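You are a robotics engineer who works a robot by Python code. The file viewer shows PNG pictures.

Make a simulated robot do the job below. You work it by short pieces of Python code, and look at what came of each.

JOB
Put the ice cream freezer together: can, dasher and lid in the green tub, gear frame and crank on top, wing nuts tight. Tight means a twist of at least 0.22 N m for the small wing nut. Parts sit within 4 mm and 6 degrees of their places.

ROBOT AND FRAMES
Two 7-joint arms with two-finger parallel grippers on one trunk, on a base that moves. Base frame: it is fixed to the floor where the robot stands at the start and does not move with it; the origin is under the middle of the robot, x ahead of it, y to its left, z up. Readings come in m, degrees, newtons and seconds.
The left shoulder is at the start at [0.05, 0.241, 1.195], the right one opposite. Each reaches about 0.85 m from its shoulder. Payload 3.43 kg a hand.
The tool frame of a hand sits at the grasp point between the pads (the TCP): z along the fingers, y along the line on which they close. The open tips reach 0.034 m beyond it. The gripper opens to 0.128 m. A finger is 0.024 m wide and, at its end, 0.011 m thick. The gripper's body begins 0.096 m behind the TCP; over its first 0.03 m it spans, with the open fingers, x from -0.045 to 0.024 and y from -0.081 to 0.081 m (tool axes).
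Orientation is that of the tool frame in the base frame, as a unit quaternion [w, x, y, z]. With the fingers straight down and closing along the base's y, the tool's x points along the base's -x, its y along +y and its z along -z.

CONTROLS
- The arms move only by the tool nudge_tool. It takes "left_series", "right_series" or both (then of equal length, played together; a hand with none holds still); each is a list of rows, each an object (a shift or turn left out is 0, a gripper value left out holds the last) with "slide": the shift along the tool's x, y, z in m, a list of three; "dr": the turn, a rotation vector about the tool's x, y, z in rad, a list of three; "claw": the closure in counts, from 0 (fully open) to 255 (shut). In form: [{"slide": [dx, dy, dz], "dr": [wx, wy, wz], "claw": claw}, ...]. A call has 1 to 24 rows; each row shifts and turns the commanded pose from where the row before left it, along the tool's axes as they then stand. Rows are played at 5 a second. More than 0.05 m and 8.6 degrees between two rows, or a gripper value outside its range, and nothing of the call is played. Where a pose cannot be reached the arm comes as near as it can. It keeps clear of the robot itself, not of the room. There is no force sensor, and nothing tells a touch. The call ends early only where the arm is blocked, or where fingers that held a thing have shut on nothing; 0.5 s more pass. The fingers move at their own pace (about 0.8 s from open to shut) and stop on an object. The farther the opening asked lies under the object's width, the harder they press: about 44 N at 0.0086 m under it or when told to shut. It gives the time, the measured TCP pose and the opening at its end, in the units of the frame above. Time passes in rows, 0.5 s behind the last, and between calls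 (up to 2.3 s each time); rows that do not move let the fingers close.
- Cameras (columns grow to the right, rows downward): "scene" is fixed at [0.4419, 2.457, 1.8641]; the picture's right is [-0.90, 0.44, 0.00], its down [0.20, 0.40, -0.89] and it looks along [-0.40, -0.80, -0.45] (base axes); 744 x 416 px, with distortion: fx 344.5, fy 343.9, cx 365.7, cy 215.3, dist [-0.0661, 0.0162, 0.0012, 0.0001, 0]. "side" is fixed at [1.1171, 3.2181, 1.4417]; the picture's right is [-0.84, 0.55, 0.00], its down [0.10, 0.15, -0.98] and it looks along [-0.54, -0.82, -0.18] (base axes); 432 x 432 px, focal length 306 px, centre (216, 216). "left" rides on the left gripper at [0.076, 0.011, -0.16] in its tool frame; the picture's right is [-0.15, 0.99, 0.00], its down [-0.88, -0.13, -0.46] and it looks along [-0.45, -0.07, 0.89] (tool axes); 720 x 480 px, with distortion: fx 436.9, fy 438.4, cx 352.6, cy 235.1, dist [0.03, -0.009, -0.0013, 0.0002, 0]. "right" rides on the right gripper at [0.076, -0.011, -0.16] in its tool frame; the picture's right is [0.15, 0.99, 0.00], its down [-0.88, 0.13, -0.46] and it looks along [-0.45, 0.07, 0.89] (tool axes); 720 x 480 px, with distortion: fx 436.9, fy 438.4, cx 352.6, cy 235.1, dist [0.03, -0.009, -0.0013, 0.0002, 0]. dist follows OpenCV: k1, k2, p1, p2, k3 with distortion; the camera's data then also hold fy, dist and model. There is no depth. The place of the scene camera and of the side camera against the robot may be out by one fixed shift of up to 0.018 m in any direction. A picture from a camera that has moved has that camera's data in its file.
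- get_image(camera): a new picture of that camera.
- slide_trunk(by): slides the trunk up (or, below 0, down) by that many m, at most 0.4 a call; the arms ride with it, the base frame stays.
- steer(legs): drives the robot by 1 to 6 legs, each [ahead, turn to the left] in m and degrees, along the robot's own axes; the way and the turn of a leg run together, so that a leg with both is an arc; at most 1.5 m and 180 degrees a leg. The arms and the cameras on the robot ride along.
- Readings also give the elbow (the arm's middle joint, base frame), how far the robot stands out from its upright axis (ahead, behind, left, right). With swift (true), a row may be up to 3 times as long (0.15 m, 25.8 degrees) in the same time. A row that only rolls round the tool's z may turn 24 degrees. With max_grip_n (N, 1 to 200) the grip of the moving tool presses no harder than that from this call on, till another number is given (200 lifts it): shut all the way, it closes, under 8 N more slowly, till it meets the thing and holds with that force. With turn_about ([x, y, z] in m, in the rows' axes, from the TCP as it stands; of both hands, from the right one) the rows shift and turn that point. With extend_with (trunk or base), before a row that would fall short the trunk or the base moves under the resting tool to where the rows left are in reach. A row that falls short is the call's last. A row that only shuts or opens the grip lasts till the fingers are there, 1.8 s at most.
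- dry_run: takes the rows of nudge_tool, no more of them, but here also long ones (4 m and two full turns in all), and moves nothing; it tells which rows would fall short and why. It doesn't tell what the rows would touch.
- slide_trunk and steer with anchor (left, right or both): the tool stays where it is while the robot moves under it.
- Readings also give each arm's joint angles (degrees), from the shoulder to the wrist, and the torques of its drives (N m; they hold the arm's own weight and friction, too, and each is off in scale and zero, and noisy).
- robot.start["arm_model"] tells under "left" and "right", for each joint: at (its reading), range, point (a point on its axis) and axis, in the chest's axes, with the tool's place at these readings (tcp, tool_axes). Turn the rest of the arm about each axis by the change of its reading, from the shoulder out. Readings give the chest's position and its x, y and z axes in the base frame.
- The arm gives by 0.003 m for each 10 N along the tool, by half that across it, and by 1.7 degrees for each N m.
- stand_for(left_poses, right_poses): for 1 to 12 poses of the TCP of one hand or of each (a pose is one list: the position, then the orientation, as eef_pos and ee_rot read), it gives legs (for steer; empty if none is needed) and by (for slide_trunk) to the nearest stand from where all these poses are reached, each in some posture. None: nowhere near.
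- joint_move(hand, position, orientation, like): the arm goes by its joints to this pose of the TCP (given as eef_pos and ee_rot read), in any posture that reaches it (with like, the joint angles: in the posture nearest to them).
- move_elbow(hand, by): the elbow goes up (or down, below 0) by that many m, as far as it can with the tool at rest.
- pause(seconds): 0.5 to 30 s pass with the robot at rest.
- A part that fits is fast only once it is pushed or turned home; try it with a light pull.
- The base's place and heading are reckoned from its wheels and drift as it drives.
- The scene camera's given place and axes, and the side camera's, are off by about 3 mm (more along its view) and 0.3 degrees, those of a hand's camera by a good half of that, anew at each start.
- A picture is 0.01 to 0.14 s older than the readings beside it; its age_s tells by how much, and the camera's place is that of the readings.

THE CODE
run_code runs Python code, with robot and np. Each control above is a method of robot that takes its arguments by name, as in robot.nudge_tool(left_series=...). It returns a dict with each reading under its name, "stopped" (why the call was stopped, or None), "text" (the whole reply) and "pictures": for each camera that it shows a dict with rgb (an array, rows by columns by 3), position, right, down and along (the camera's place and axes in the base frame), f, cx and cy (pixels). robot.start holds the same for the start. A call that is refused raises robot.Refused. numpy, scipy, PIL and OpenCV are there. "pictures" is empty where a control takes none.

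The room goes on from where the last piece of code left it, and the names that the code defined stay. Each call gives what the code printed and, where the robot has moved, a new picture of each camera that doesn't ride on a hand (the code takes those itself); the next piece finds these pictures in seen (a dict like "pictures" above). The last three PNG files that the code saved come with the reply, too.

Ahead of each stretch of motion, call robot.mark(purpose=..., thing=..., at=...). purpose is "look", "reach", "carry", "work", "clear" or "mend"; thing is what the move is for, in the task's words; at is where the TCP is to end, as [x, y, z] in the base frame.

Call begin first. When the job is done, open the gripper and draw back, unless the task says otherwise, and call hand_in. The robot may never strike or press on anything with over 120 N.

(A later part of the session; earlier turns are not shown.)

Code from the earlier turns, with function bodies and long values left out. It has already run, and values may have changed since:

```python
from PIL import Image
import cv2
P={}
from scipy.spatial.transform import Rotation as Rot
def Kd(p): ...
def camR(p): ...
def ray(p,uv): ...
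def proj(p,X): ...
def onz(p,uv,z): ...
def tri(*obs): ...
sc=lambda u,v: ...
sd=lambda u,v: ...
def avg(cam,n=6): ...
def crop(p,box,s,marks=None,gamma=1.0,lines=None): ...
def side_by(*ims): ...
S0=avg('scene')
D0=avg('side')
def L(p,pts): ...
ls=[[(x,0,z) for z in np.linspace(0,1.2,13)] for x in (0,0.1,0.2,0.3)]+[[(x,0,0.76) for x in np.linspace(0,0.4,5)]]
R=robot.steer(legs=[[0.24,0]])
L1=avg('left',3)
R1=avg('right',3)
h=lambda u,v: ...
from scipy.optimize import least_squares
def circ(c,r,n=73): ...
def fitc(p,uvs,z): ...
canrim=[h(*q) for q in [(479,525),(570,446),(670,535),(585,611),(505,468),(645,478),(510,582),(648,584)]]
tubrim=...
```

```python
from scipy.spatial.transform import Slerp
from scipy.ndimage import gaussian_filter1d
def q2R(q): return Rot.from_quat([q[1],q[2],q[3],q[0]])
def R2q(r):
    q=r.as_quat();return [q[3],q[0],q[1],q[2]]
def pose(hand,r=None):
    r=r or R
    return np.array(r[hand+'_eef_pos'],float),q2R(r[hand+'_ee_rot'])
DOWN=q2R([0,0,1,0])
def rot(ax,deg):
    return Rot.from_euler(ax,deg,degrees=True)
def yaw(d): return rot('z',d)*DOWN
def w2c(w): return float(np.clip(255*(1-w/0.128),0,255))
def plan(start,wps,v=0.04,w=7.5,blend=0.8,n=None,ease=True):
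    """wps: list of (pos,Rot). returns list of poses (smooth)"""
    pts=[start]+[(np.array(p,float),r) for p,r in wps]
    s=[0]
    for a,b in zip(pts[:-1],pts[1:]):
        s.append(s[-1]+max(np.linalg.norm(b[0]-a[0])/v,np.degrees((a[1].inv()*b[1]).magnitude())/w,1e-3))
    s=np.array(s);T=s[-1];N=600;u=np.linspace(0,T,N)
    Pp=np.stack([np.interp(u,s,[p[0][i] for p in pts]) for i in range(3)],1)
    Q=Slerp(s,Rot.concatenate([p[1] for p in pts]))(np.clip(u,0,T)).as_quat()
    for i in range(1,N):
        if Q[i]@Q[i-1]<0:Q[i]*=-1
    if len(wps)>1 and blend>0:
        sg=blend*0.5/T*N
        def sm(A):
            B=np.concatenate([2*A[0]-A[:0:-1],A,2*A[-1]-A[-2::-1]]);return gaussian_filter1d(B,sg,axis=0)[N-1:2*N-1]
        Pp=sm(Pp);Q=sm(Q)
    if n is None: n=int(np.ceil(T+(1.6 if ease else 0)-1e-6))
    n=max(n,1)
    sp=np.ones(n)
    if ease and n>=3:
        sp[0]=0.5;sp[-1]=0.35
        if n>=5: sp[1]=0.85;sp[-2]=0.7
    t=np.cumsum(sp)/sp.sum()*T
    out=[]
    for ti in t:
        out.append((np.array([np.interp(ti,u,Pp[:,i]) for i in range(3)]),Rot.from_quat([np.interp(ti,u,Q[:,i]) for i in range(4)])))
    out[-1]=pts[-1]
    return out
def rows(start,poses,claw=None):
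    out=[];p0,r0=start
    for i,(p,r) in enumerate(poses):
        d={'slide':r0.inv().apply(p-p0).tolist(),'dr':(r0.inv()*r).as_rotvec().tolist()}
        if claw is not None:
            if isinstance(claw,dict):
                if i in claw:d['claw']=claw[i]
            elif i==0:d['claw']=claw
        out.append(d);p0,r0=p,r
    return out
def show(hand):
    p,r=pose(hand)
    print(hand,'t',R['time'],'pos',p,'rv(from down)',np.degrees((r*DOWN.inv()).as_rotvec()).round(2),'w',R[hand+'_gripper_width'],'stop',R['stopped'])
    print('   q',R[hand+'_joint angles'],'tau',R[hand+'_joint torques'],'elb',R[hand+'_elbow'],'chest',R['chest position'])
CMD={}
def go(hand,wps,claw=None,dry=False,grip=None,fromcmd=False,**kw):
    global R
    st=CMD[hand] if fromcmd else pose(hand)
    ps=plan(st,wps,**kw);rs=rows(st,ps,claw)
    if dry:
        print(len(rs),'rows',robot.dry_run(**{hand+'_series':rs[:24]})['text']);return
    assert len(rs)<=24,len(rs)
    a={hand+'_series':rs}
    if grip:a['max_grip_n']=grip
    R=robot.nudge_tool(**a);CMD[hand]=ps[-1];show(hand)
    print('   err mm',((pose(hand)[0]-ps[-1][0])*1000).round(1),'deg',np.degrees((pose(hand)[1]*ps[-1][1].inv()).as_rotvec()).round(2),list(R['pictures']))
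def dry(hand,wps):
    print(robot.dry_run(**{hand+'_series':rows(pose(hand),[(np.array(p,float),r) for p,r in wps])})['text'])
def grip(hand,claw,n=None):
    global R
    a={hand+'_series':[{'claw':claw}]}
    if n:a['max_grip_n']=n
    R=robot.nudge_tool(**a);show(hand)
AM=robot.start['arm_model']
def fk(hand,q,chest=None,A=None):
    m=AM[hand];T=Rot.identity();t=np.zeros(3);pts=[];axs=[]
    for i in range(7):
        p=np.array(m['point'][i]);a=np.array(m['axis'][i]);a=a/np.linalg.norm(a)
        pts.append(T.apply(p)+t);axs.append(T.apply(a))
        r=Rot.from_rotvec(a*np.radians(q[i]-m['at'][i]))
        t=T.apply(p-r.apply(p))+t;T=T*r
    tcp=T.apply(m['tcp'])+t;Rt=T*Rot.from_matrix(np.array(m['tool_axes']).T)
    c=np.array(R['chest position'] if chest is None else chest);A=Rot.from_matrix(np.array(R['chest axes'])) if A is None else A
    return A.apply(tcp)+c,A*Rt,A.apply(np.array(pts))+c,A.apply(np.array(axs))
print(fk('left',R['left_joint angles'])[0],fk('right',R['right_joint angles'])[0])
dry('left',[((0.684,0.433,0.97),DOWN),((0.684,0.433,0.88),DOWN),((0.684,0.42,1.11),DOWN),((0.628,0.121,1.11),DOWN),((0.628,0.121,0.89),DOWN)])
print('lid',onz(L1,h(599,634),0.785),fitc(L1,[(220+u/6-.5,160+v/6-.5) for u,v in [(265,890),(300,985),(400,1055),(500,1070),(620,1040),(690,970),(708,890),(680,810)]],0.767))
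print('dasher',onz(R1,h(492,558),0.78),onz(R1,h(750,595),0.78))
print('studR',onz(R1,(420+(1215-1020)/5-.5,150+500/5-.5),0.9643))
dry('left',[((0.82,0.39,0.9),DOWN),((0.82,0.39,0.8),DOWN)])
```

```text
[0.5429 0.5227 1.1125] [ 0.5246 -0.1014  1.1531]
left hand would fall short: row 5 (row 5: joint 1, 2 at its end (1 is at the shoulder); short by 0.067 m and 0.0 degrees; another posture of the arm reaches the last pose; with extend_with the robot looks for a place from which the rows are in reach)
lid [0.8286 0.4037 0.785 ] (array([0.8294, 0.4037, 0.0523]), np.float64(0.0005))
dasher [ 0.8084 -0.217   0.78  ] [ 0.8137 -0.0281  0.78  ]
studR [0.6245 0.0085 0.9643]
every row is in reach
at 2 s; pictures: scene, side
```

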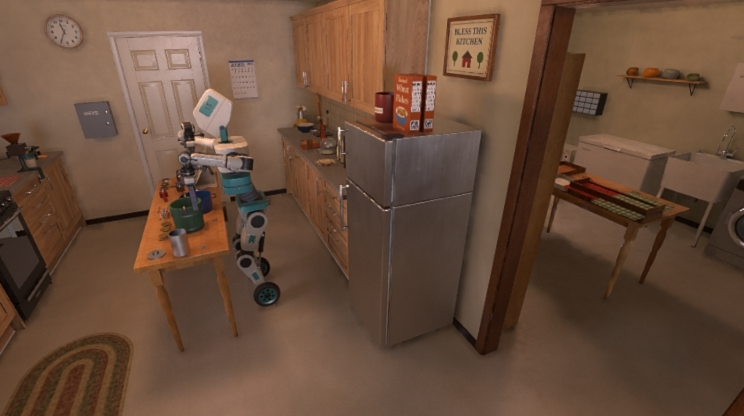

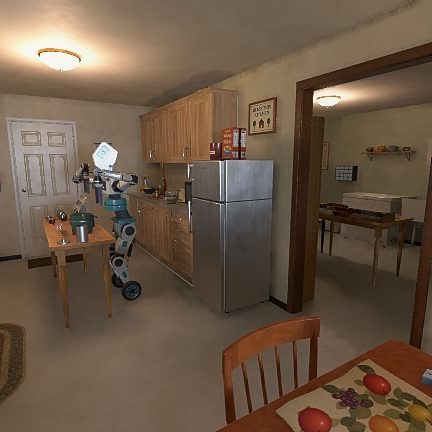

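```python
def _rm(a,t):
    K=np.array([[0,-a[2],a[1]],[a[2],0,-a[0]],[-a[1],a[0],0]]);return np.eye(3)+np.sin(t)*K+(1-np.cos(t))*K@K
_M={h_:dict(p=np.array(AM[h_]['point']),a=np.array(AM[h_]['axis'])/np.linalg.norm(AM[h_]['axis'],axis=1)[:,None],at=np.array(AM[h_]['at']),rg=np.array(AM[h_]['range']),tcp=np.array(AM[h_]['tcp']),ta=np.array(AM[h_]['tool_axes']).T) for h_ in AM}
def fkf(hand,q,chest):
    m=_M[hand];T=np.eye(3);t=np.zeros(3);pts=[]
    for i in range(7):
        p=m['p'][i];pts.append(T@p+t);r=_rm(m['a'][i],np.radians(q[i]-m['at'][i]));t=T@(p-r@p)+t;T=T@r
    A=_rm([0,0,1],np.radians(chest[3] if len(chest)>3 else 0));c=np.array(chest[:3])
    return A@(T@m['tcp']+t)+c,A@T@m['ta'],np.array(pts)@A.T+c
def ik(hand,pos,r,q0,chest,ez=None,wq=2e-5):
    m=_M[hand];Rm=r.as_matrix();q0=np.clip(q0,m['rg'][:,0]+1.1,m['rg'][:,1]-1.1)
    def f(q):
        p,T,pts=fkf(hand,q,chest);E=T@Rm.T
        e=[*(p-pos),*(0.2*Rot.from_matrix(E).as_rotvec()),*(wq*(q-q0))]
        if ez is not None:e.append(0.05*(pts[3][2]-ez))
        return e
    s=least_squares(f,q0,bounds=(m['rg'][:,0]+1,m['rg'][:,1]-1),x_scale=50)
    return s.x,np.linalg.norm(s.fun[:6]),fkf(hand,s.x,chest)[2]
CH=[0.24,0,1.195,0]
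q=np.array([60,60,-20,90,90,-60,0.])
for ez in (1.2,1.15,1.1):
  print('ez',ez)
  for p in [(0.684,0.433,0.97),(0.684,0.433,0.88),(0.684,0.42,1.11),(0.628,0.121,1.11),(0.628,0.121,0.89),(0.829,0.404,0.8)]:
    q,e,pts=ik('left',np.array(p),DOWN,q,CH,ez);print(p,q.round(0),round(e,4),pts[3])
```

```text
ez 1.2
(0.684, 0.433, 0.97) [ 86.  73. -83.  96.  89. -93.  23.] 0.0 [0.4004 0.5315 1.19  ]
(0.684, 0.433, 0.88) [  93.   71. -108.   94.   90.  -75.   23.] 0.0 [0.41   0.5277 1.1956]
(0.684, 0.42, 1.11) [  99.   67.  -74.   90.   94. -114.   25.] 0.0001 [0.4279 0.5182 1.2225]
(0.628, 0.121, 1.11) [  93.   31.  -65.  108.  102. -114.   80.] 0.0001 [0.5635 0.3864 1.22  ]
(0.628, 0.121, 0.89) [  92.   35. -105.  114.   85.  -77.   79.] 0.0 [0.5548 0.4037 1.1975]
(0.829, 0.404, 0.8) [  90.   30. -142.   41.  134.  -59.   -1.] 0.0001 [0.5655 0.384  1.1799]
ez 1.15
(0.684, 0.433, 0.97) [ 70.  71. -62.  96.  84. -99.  23.] 0.0 [0.4024 0.529  1.1629]
(0.684, 0.433, 0.88) [ 64.  71. -72.  94.  81. -84.  22.] 0.0 [0.4006 0.5278 1.149 ]
(0.684, 0.42, 1.11) [  99.   67.  -74.   90.   94. -114.   25.] 0.0003 [0.4278 0.5183 1.2222]
(0.628, 0.121, 1.11) [  93.   31.  -65.  108.  102. -114.   80.] 0.0003 [0.5635 0.3865 1.2197]
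(0.628, 0.121, 0.89) [ 80.  37. -92. 114.  79. -86.  78.] 0.0 [0.5469 0.4096 1.1489]
(0.829, 0.404, 0.8) [  80.   36. -108.   41.  103.  -68.    4.] 0.0001 [0.5482 0.4062 1.1436]
ez 1.1
(0.684, 0.433, 0.97) [  48.   63.  -32.   96.   73. -110.   20.] 0.0 [0.4114 0.5136 1.1081]
(0.684, 0.433, 0.88) [ 42.  65. -41.  94.  72. -94.  20.] 0.0 [0.3958 0.517  1.0991]
(0.684, 0.42, 1.11) [  99.   67.  -74.   91.   94. -114.   25.] 0.0005 [0.4278 0.5183 1.2218]
(0.628, 0.121, 1.11) [  93.   31.  -65.  109.  102. -114.   80.] 0.0005 [0.5635 0.3866 1.2194]
(0.628, 0.121, 0.89) [ 68.  36. -78. 114.  73. -96.  76.] 0.0 [0.5358 0.4061 1.1005]
(0.829, 0.404, 0.8) [ 68.  36. -73.  41.  76. -79.   4.] 0.0 [0.5353 0.4068 1.1004]
at 2 s; pictures: none, as the robot has not moved
```

```python
q0=np.array(R['left_joint angles']);q1=np.array([70,71,-62,96,84,-99,23.])
zs=[fkf('left',q0+(q1-q0)*t,CH)[0] for t in np.linspace(0,1,8)]
print(np.array(zs))
assert min(z[2] for z in zs)>0.95
robot.mark(purpose='reach',thing='can',at=[0.684,0.433,0.882])
R=robot.joint_move(hand='left',position=[0.684,0.433,0.985],orientation=[0,0,1,0],like=q1.tolist());show('left')
L2=avg('left',3)
crop(L2,(0,0,720,480),2,lines=[proj(L2,circ((0.684,0.433,0.893),0.0475)),proj(L2,circ((0.684,0.433,0.76),0.0475)),proj(L2,circ((0.8294,0.4037,0.767),0.0523))]).save('l.png')
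```

```text
[[0.5469 0.5226 1.1124]
 [0.56   0.5226 1.0845]
 [0.5763 0.517  1.058 ]
 [0.5954 0.5065 1.0338]
 [0.6166 0.4918 1.013 ]
 [0.6393 0.4738 0.9961]
 [0.663  0.4536 0.9835]
 [0.6871 0.4322 0.9756]]
left t 4.5 pos [0.6841 0.4347 0.984 ] rv(from down) [-0.11  0.23  0.11] w 0.1281 stop None
   q [69.1, 70.4, -59.0, 94.8, 84.1, -101.8, 22.2] tau [7.92, 4.0, 9.46, -0.32, 0.01, -0.08, 0.0] elb [0.4062, 0.5245, 1.1611] chest [0.2382, -0.0009, 1.1955]
at 4 s; pictures: scene, side, l.png
```

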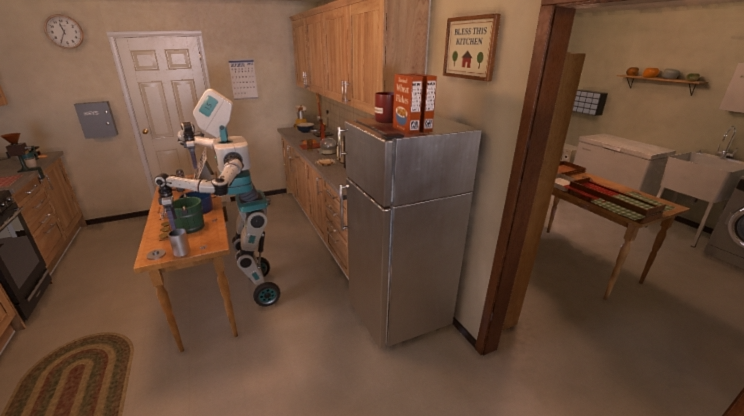

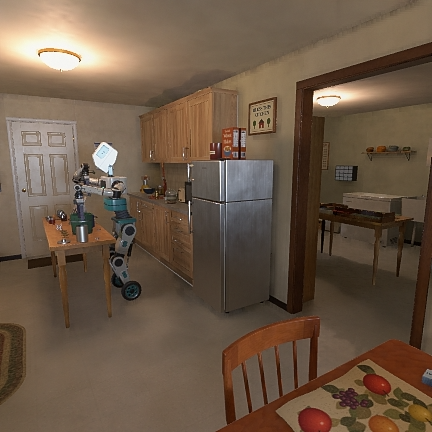

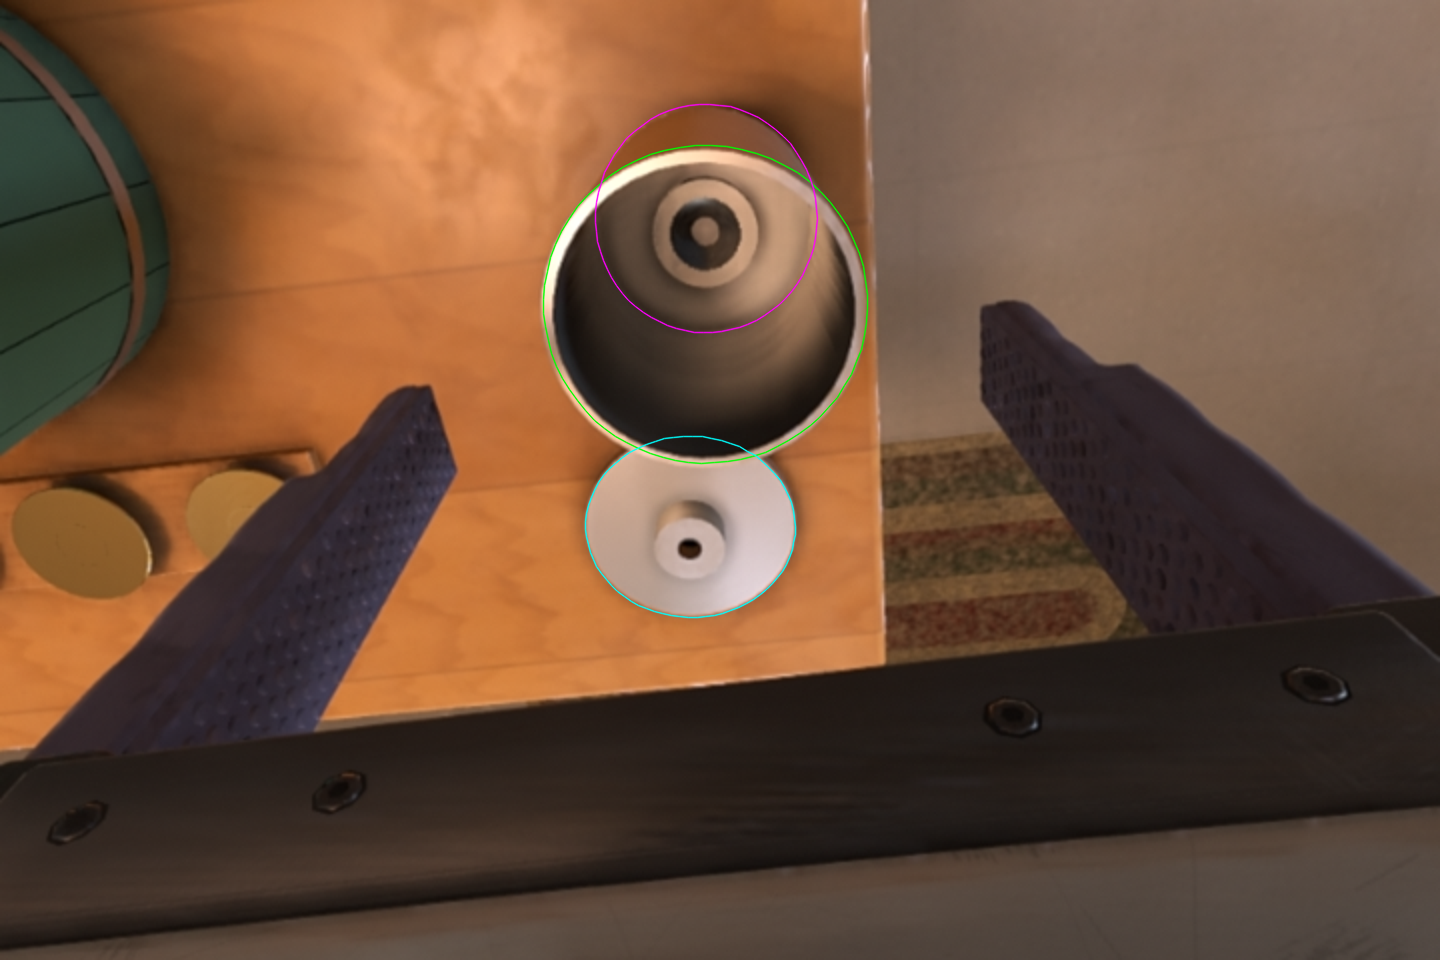

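```python
print('lid hole',tri((L1,(220+478/6-.5,160+943/6-.5)),(L2,h(690,549))))
print(fitc(L2,[h(*q) for q in [(542,305),(705,148),(868,300),(702,466)]],0.893))
go('left',[((0.6845,0.433,0.881),DOWN)],v=0.035)
grip('left',255,40)
L3=avg('left',2)
assert 0.088<R['left_gripper_width']<0.1
robot.mark(purpose='carry',thing='can',at=[0.628,0.121,0.895])
go('left',[((0.6845,0.433,0.96),DOWN),((0.672,0.36,1.105),DOWN),((0.628,0.121,1.105),DOWN),((0.628,0.121,1.04),DOWN)],v=0.04,blend=1.0)
L4=avg('left',2);R2=avg('right',2)
side_by(crop(L3,(0,0,720,480),1.3),crop(L4,(0,0,720,480),1.3)).save('l.png');crop(R2,(0,0,720,480),2).save('r.png')
```

```text
lid hole (array([0.8278, 0.4043, 0.7865]), [array([-0., -0.]), array([0., 0.])])
(array([0.685 , 0.4328, 0.0478]), np.float64(0.0001))
left t 5.9 pos [0.6838 0.4302 0.8814] rv(from down) [ 0.11 -0.23  0.11] w 0.1281 stop None
   q [57.3, 69.8, -62.8, 94.3, 78.8, -86.8, 22.4] tau [7.65, 6.31, 9.34, 0.15, -0.03, 0.08, -0.04] elb [0.3973, 0.5233, 1.1384] chest [0.2382, -0.0009, 1.1955]
   err mm [-0.7 -2.8  0.4] deg [ 0.11 -0.23  0.11] []
left t 7.2 pos [0.6835 0.4306 0.8816] rv(from down) [ 0.11 -0.23  0.11] w 0.0958 stop None
   q [57.3, 69.9, -62.8, 94.4, 78.8, -86.7, 22.4] tau [7.88, 5.9, 9.33, -0.21, -0.04, -0.09, 0.0] elb [0.3974, 0.5218, 1.1371] chest [0.2382, -0.0009, 1.1955]
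left t 9.3 pos [0.6641 0.3069 1.1063] rv(from down) [ 0.23  0.   -0.23] w 0.0001 stop stopped in row 9 (left hand): the held thing left the tool; the commanded pose is now the measured one
   q [102.7, 59.6, -78.6, 103.5, 101.9, -110.1, 46.6] tau [8.25, -2.45, 9.02, -1.97, 0.01, -0.2, 0.05] elb [0.4576, 0.496, 1.2376] chest [0.2376, -0.0015, 1.1937]
   err mm [ 36.1 185.9  66.3] deg [ 0.23  0.   -0.23] []
at 9 s; pictures: scene, side, l.png, r.png
```

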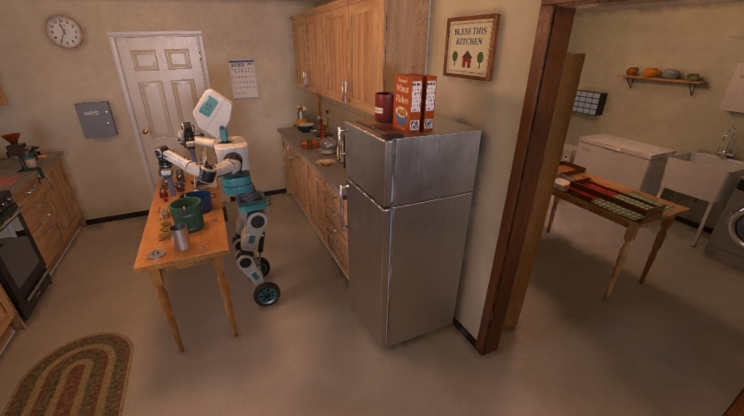

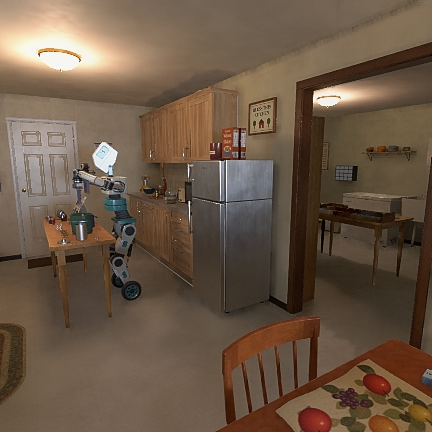

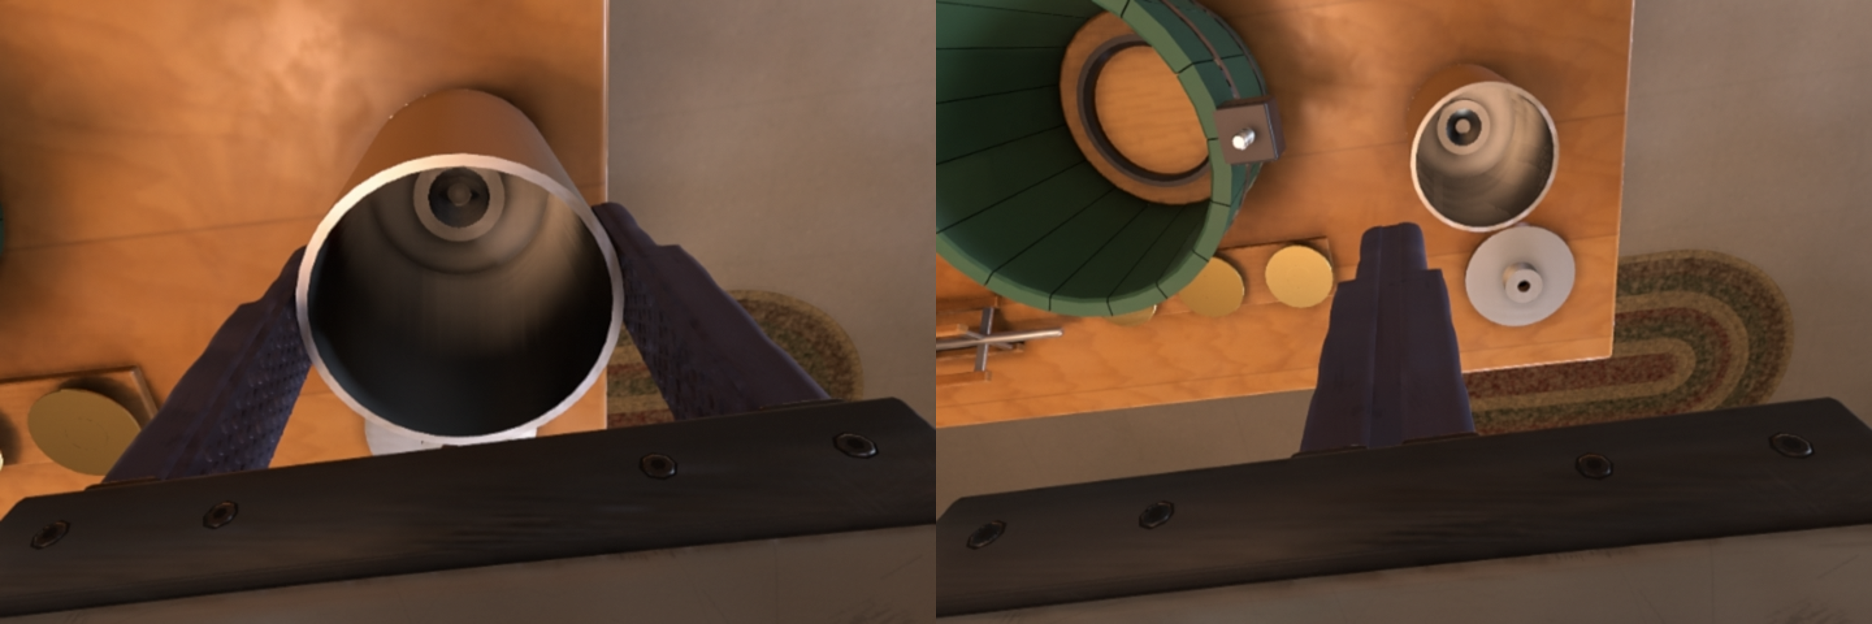

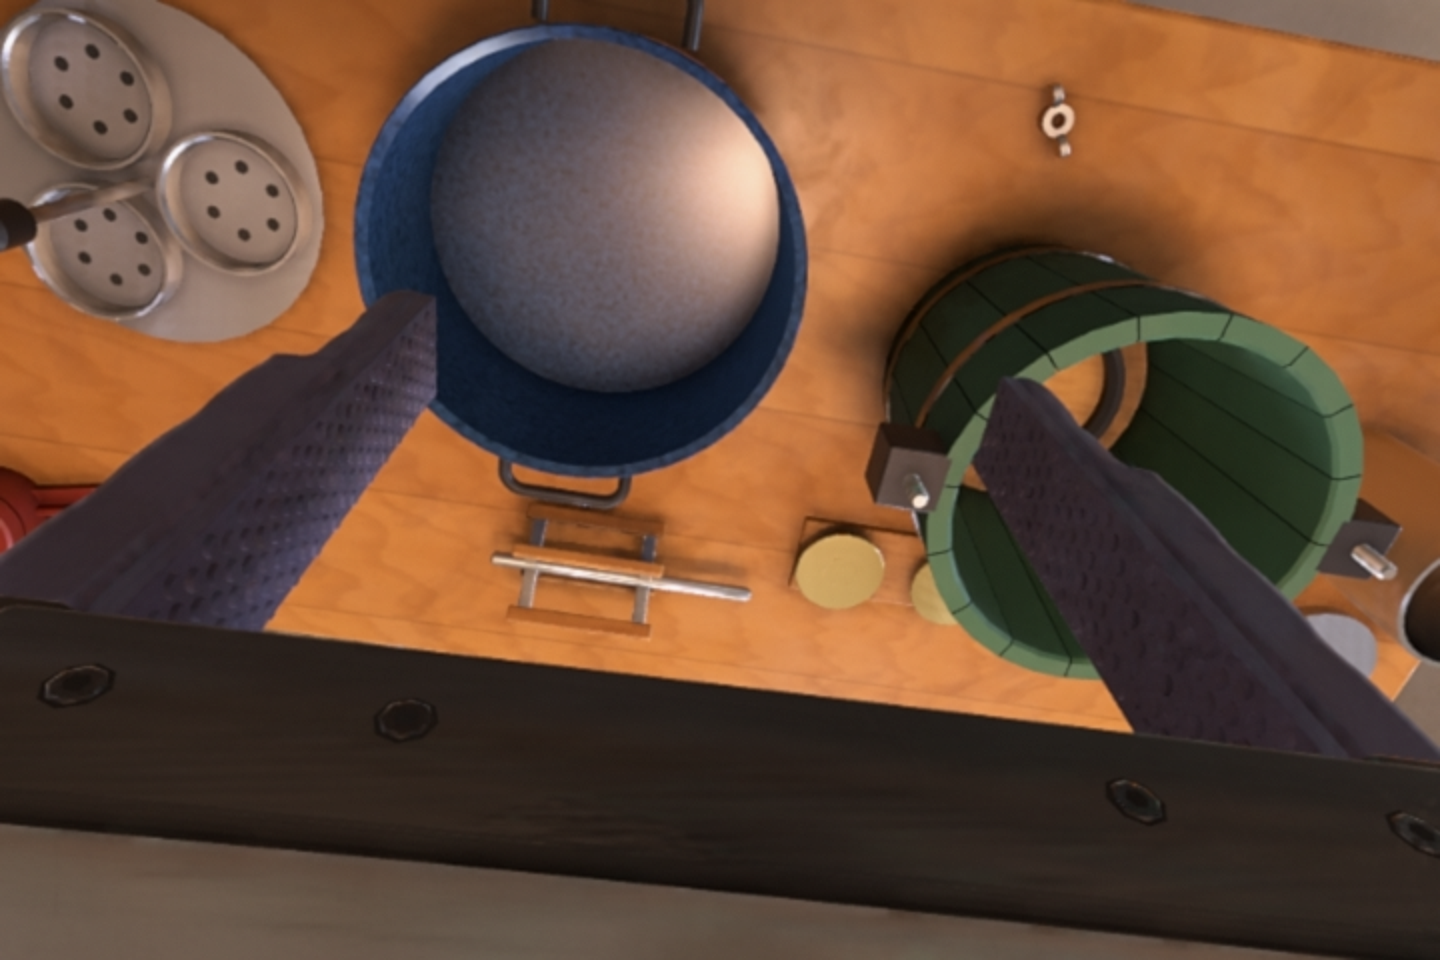

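```python
L5=avg('left',3)
print(R['text'])
def tool(p,hand):
    # tool pose from the picture's camera data
    Rc=camR(p);Rt=Rc@CAM[hand][1].T;return np.array(p['position'])-Rt@CAM[hand][0],Rot.from_matrix(Rt)
CAM={}
for hd in ('left','right'):
    p0,r0=pose(hd,robot.start);CAM[hd]=(r0.inv().apply(P[hd]['position']-p0),r0.as_matrix().T@camR(P[hd]));print(CAM[hd])
def tp(p,hand,pts):
    a,r=tool(p,hand);return proj(p,a+r.apply(np.array(pts,float)))
def fing(p,hand,w):
    return [tp(p,hand,[(0.012,s*w/2,-0.03),(0.012,s*w/2,0.034),(-0.012,s*w/2,0.034),(-0.012,s*w/2,-0.03)]) for s in (1,-1)]
for p in (L1,L2,L3,L4,L5):print(tool(p,'left')[0])
side_by(crop(L3,(100,40,600,380),2,lines=fing(L3,'left',0.0958),gamma=.7),crop(L2,(100,40,600,380),2,lines=fing(L2,'left',0.128),gamma=.7)).save('a.png')
crop(L5,(0,0,720,480),2,lines=fing(L5,'left',0.0)).save('l.png')
```

```text
time: 9.3
left_eef_pos: [0.6641, 0.3069, 1.1063]
left_ee_rot: [0.0, 0.002, 1.0, 0.002]
left_gripper_width: 0.0001
left_joint angles: [102.7, 59.6, -78.6, 103.5, 101.9, -110.1, 46.6]
left_joint torques: [8.25, -2.45, 9.02, -1.97, 0.01, -0.2, 0.05]
left_elbow: [0.4576, 0.496, 1.2376]
right_eef_pos: [0.524, -0.1039, 1.1522]
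right_ee_rot: [0.001, 0.001, 1.0, 0.001]
right_gripper_width: 0.1278
right_joint angles: [99.8, 27.0, -58.3, 120.6, -61.8, 115.1, -77.4]
right_joint torques: [11.49, 0.1, 5.16, -2.28, 0.1, 0.03, 0.02]
right_elbow: [0.5629, -0.3731, 1.2544]
left joints allow a turn about the tool's z of: [220.0, -120.0]
trunk travel left (down, up): [-0.365, 0.036]
robot x, y, heading: [0.2344, -0.001, -0.3]
stands out: [0.474, 0.28, 0.564, 0.435]
chest position: [0.2376, -0.0015, 1.1937]
chest axes: [[1.0, -0.0026, -0.0001], [0.0026, 1.0, 0.0006], [0.0001, -0.0006, 1.0]]
stopped in row 9 (left hand): the held thing left the tool; the commanded pose is now the measured one
(array([ 0.0758,  0.0121, -0.1584]), array([[-0.1445, -0.8804, -0.4517],
       [ 0.9895, -0.1286, -0.0658],
       [-0.0002, -0.4564,  0.8898]]))
(array([ 0.0766, -0.0102, -0.1577]), array([[ 0.1472, -0.8801, -0.4515],
       [ 0.9891,  0.1315,  0.0661],
       [ 0.0012, -0.4563,  0.8898]]))
[0.5453 0.5193 1.1114]
[0.6835 0.4324 0.9845]
[0.6818 0.4284 0.8814]
[0.6624 0.3046 1.1058]
[0.6624 0.3046 1.1058]
at 9 s; pictures: a.png, l.png
```

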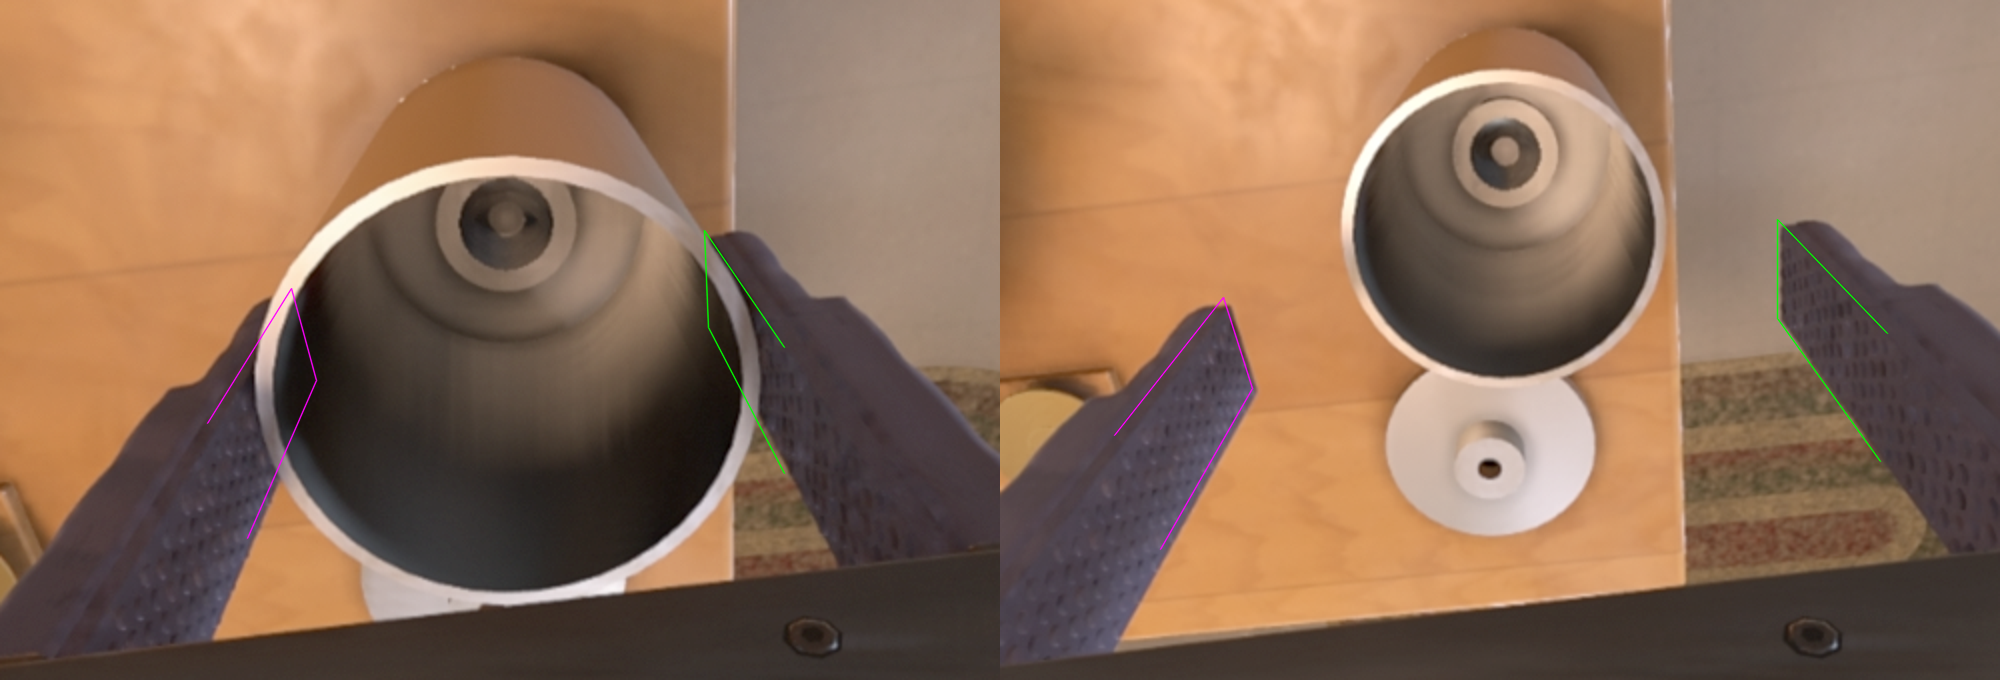

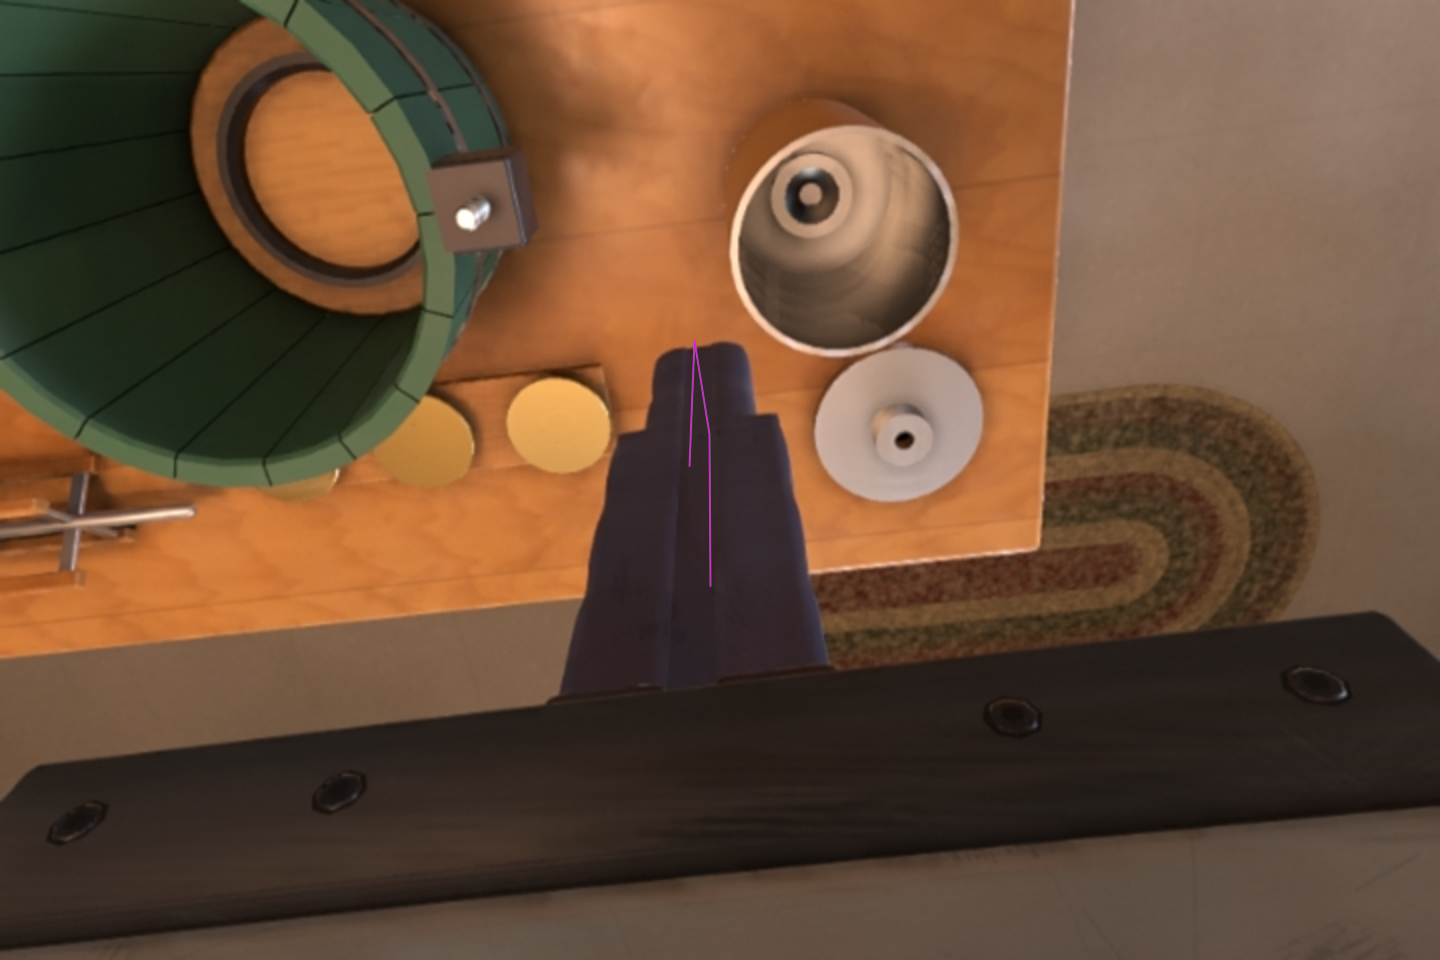

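```python
from scipy.ndimage import map_coordinates,gaussian_filter
def edges(p,c,r,angs,span=0.003,sign=0,ch=None,Rm=None):
    """find edge points near a circle; sign +1: brighter outside"""
    im=p['rgb'].astype(float);g=gaussian_filter(im.mean(2) if ch is None else im@np.array(ch,float),0.6)
    out=[];rr=np.linspace(r-span,r+span,61)
    for a in np.radians(angs):
        d=np.array([np.cos(a),np.sin(a),0])
        if Rm is not None:d=Rm.apply(d)
        uv=proj(p,np.array(c)+rr[:,None]*d)
        if uv.min()<1 or uv[:,0].max()>718:continue
        v=map_coordinates(g,[uv[:,1],uv[:,0]],order=3);dv=np.gradient(v);dv=np.abs(dv) if sign==0 else dv*sign
        i=dv.argmax()
        if 1<i<59: out.append(uv[i])
    return np.array(out)
def fitm(obs,c,r,fixz=False,fixr=False):
    def f(q):
        z=c[2] if fixz else q[2];rr=r if fixr else q[3]
        return np.concatenate([[np.linalg.norm(onz(p,uv,z)[:2]-q[:2])-rr for uv in uvs] for p,uvs in obs]+[[1e-4*(q[2]-c[2]),1e-4*(q[3]-r)]])
    s=least_squares(f,[*c,r],loss='soft_l1',f_scale=0.0003,x_scale=0.001)
    return s.x,np.std(s.fun).round(5)
c,_=fitc(L5,[h(*q) for q in [(730,255),(850,125),(958,230),(838,357)]],0.893);print(c)
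e=edges(L5,(c[0],c[1],0.893),0.0478,range(0,360,10),sign=-1,ch=(0,0,1))
print('can now',fitm([(L5,e)],(c[0],c[1],0.893),0.0478,fixz=True))
e1=edges(L1,(0.685,0.433,0.893),0.0478,range(0,360,10),sign=-1,ch=(0,0,1));e2=edges(L2,(0.685,0.433,0.893),0.0478,range(0,360,10),sign=-1,ch=(0,0,1));e3=edges(L3,(0.685,0.43,0.893),0.0478,range(30,330,10),sign=-1,ch=(0,0,1))
print('can before',fitm([(L1,e1),(L2,e2)],(0.685,0.433,0.893),0.0478))
print('can in grip',fitm([(L3,e3)],(0.685,0.433,0.893),0.0478,fixr=True),tool(L3,'left')[0])
print('studL top',tri((L1,(1030-840)/8-.5+np.array([0,0])+np.array([0,220+552/8-(1030-840)/8])),(L5,h(468,217))))
print('lid hole',tri((L1,(220+478/6-.5,160+943/6-.5)),(L2,h(690,549)),(L5,h(905,441))))
print('dasher tip',tri((L5,h(196,512)),(R1,h(750,595))))
fl=[h(*q) for q in [(244,150),(255,100),(290,73),(325,70),(255,195),(285,238),(330,264),(375,268),(412,247)]]
ro=[h(*q) for q in [(217,150),(228,95),(262,62),(305,52),(230,208),(268,256),(320,283),(375,285),(415,265)]]
for z in (0.765,0.77,0.775,0.78,0.785):print(z,fitc(L5,fl,z),fitc(L5,ro,z))
tr=[h(*q) for q in [(74,441),(174,480),(268,486),(355,459),(421,400),(454,316)]]
print(fitc(L5,tr,0.944),fitm([(L5,tr),(R1,tubrim)],(0.628,0.121,0.944),0.101))
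```

```text
[0.6794 0.3628 0.0479]
can now (array([0.6795, 0.3629, 0.893 , 0.0478]), np.float64(8e-05))
can before (array([0.6857, 0.4324, 0.8923, 0.0479]), np.float64(0.00012))
can in grip (array([0.6849, 0.4293, 0.8923, 0.0478]), np.float64(0.00036)) [0.6818 0.4284 0.8814]
studL top (array([0.6334, 0.2306, 0.9631]), [array([-0.9, -0.6]), array([0.8, 1. ])])
lid hole (array([0.8271, 0.4042, 0.7868]), [array([-0.2, -0.2]), array([-0.1, -0.4]), array([0.3, 0.5])])
dasher tip (array([ 0.8051, -0.0302,  0.7929]), [array([ 0. , -0.2]), array([-0.1,  0.2])])
0.765 (array([0.6308, 0.1124, 0.051 ]), np.float64(0.0009)) (array([0.632 , 0.1066, 0.0604]), np.float64(0.0011))
0.77 (array([0.6304, 0.1145, 0.0505]), np.float64(0.0009)) (array([0.6315, 0.1087, 0.0598]), np.float64(0.0011))
0.775 (array([0.6299, 0.1165, 0.05  ]), np.float64(0.0009)) (array([0.6311, 0.1108, 0.0592]), np.float64(0.0011))
0.78 (array([0.6295, 0.1186, 0.0495]), np.float64(0.0009)) (array([0.6306, 0.1129, 0.0586]), np.float64(0.0011))
0.785 (array([0.6291, 0.1206, 0.049 ]), np.float64(0.0009)) (array([0.6302, 0.115 , 0.058 ]), np.float64(0.0011))
(array([0.6282, 0.1187, 0.0999]), np.float64(0.0003)) (array([0.6269, 0.1197, 0.9463, 0.1002]), np.float64(0.00042))
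at 9 s; pictures: none, as the robot has not moved
```

```python
for hd,s in (('left',1),('right',-1)):
    al=np.array([-0.4516,-s*0.066,0.8898]);rt=np.array([-s*0.1446,0.9895,0]);al/=np.linalg.norm(al);rt-=al*(rt@al);rt/=np.linalg.norm(rt)
    CAM[hd]=(np.array([0.076,s*0.011,-0.16]),np.stack([rt,np.cross(al,rt),al],1))
def intool(p,hand):
    q=dict(p);q['position']=CAM[hand][0];q['right'],q['down'],q['along']=CAM[hand][1].T;return q
robot.mark(purpose='mend',thing='can',at=[0.6795,0.363,0.866])
go('left',[((0.6798,0.3635,0.97),DOWN),((0.6798,0.3635,0.866),DOWN)],claw=0,v=0.03,grip=200)
La=avg('left',2);T=intool(La,'left')
e=edges(T,(0,0,-0.027),0.0478,list(range(-110,111,10)),span=0.005,sign=-1,ch=(0,0,1));c,_=fitm([(T,e)],(0,0,-0.027),0.0478,fixr=True);print('can in tool',c,_)
crop(La,(0,0,720,480),2,lines=[proj(T,circ(c[:3],c[3]))]+fing(La,'left',0.128),marks=e).save('l.png')
```

```text
left t 12.5 pos [0.6802 0.3648 0.8657] rv(from down) [ 0.    0.   -0.11] w 0.1274 stop None
   q [78.2, 66.4, -91.6, 100.4, 83.0, -78.7, 34.7] tau [8.58, 1.0, 9.77, -0.75, 0.02, -0.17, -0.04] elb [0.4289, 0.5149, 1.1629] chest [0.2378, -0.0011, 1.191]
   err mm [ 0.4  1.3 -0.3] deg [ 0.    0.   -0.11] []
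can in tool [-0.0011 -0.0005 -0.029   0.0478] 0.00105
at 13 s; pictures: scene, side, l.png
```

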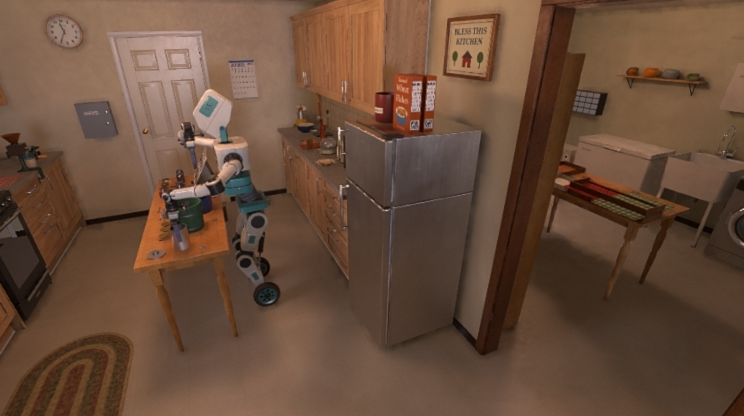

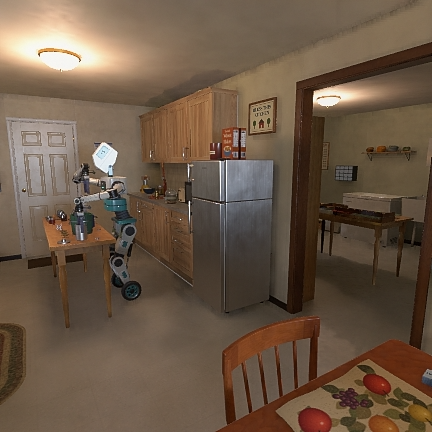

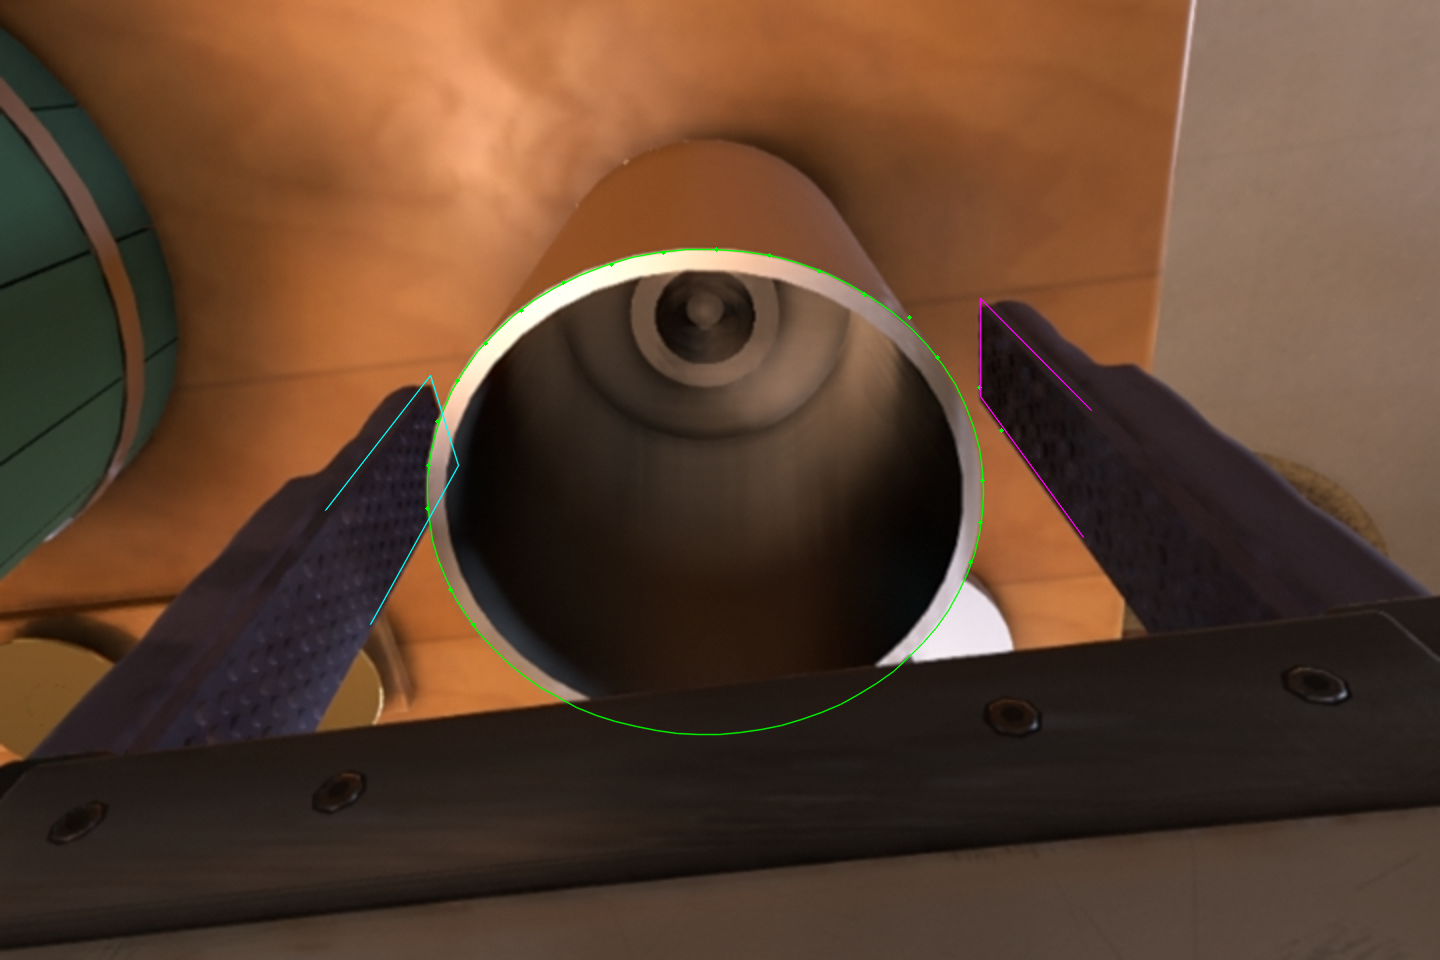

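```python
def canin(p,c0):
    T=intool(p,'left');e=edges(T,c0[:3],0.0478,list(range(-110,111,10)),span=0.003,sign=-1,ch=(0,0,1));c,s=fitm([(T,e)],c0[:3],0.0478,fixr=True);print('can in tool',c,s);return c
grip('left',255)
Lb=avg('left',2);c=canin(Lb,c)
robot.mark(purpose='carry',thing='can',at=[0.628,0.119,0.886])
go('left',[((0.6798,0.3635,0.896),DOWN)],v=0.015,fromcmd=True)
Lc=avg('left',2);c=canin(Lc,c)
side_by(crop(Lb,(120,40,600,400),2),crop(Lc,(120,40,600,400),2)).save('l.png')
```

```text
left t 13.8 pos [0.6804 0.3646 0.8659] rv(from down) [ 0.   -0.11  0.  ] w 0.0948 stop None
   q [78.2, 66.4, -91.6, 100.4, 83.0, -78.7, 35.1] tau [8.55, 1.61, 9.36, -0.34, -0.01, -0.1, 0.01] elb [0.4292, 0.5155, 1.1609] chest [0.2378, -0.0011, 1.191]
can in tool [-0.001  -0.0002 -0.0284  0.0478] 0.0002
left t 15.0 pos [0.6804 0.3623 0.8966] rv(from down) [ 0.   -0.11  0.  ] w 0.0948 stop None
   q [80.8, 67.2, -89.4, 101.8, 84.9, -83.1, 35.1] tau [9.66, 1.68, 10.86, -0.62, 0.04, 0.02, -0.01] elb [0.4256, 0.519, 1.1711] chest [0.238, -0.001, 1.191]
   err mm [ 0.6 -1.2  0.6] deg [ 0.   -0.11  0.  ] []
can in tool [-0.001  -0.0002 -0.0285  0.0478] 0.00045
at 15 s; pictures: scene, side, l.png
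```

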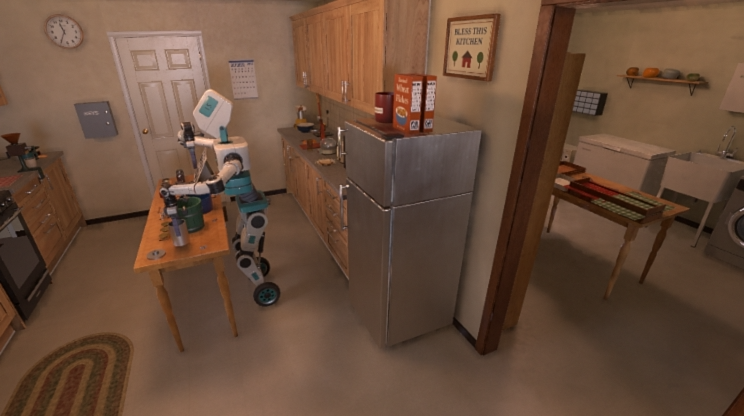

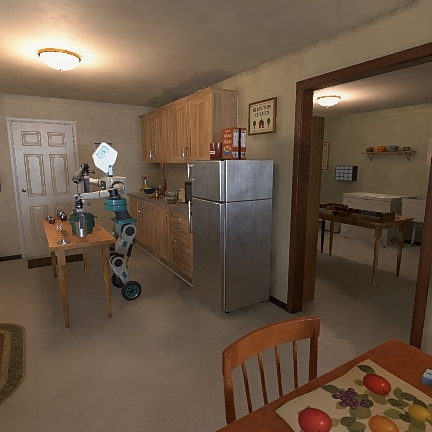

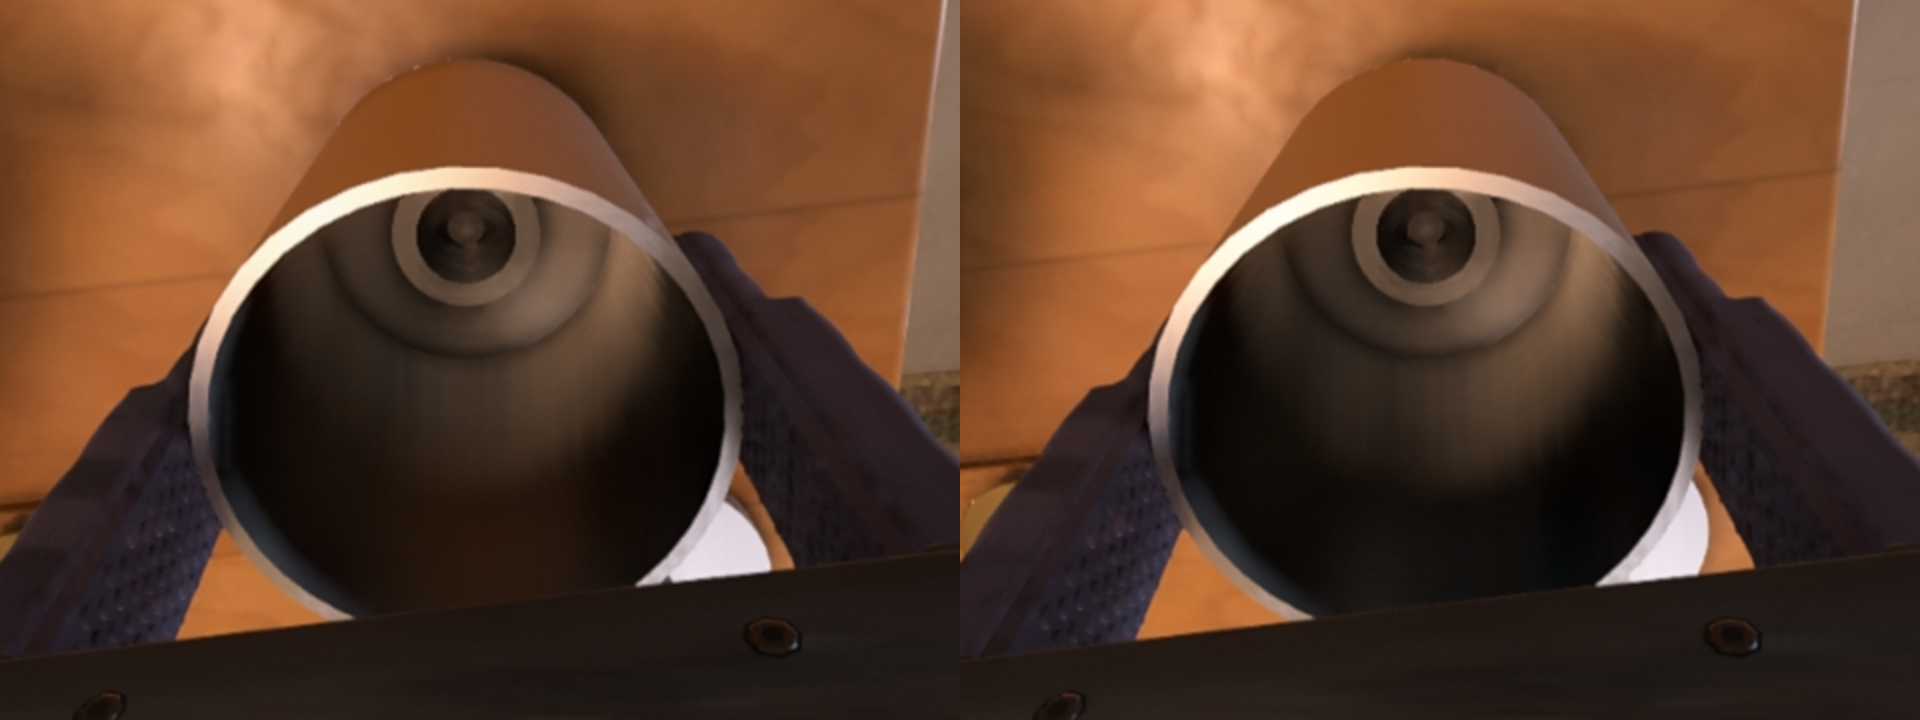

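```python
go('left',[((0.678,0.355,1.04),DOWN),((0.67,0.32,1.095),DOWN),((0.632,0.14,1.095),DOWN),((0.628,0.1195,1.06),DOWN),((0.628,0.1195,0.925),DOWN)],v=0.032,blend=1.0,fromcmd=True)
Ld=avg('left',2);c=canin(Ld,c);Rd=avg('right',2)
TC=np.array([0.628,0.119])
crop(Ld,(0,0,720,480),2,gamma=.7,lines=[proj(Ld,circ((*TC,0.78),0.0495)),proj(Ld,circ((*TC,0.795),0.057))]).save('l.png')
```

```text
left t 19.4 pos [0.6294 0.1205 0.9252] rv(from down) [ 0.   -0.11  0.  ] w 0.0948 stop None
   q [87.4, 36.8, -93.5, 114.8, 85.9, -86.3, 78.4] tau [10.77, 0.26, 10.3, -0.88, 0.01, 0.06, -0.05] elb [0.5463, 0.4086, 1.1776] chest [0.2375, -0.0005, 1.1951]
   err mm [1.4 1.  0.2] deg [ 0.   -0.11  0.  ] []
can in tool [-0.001  -0.0002 -0.0284  0.0478] 0.00014
at 19 s; pictures: scene, side, l.png
```

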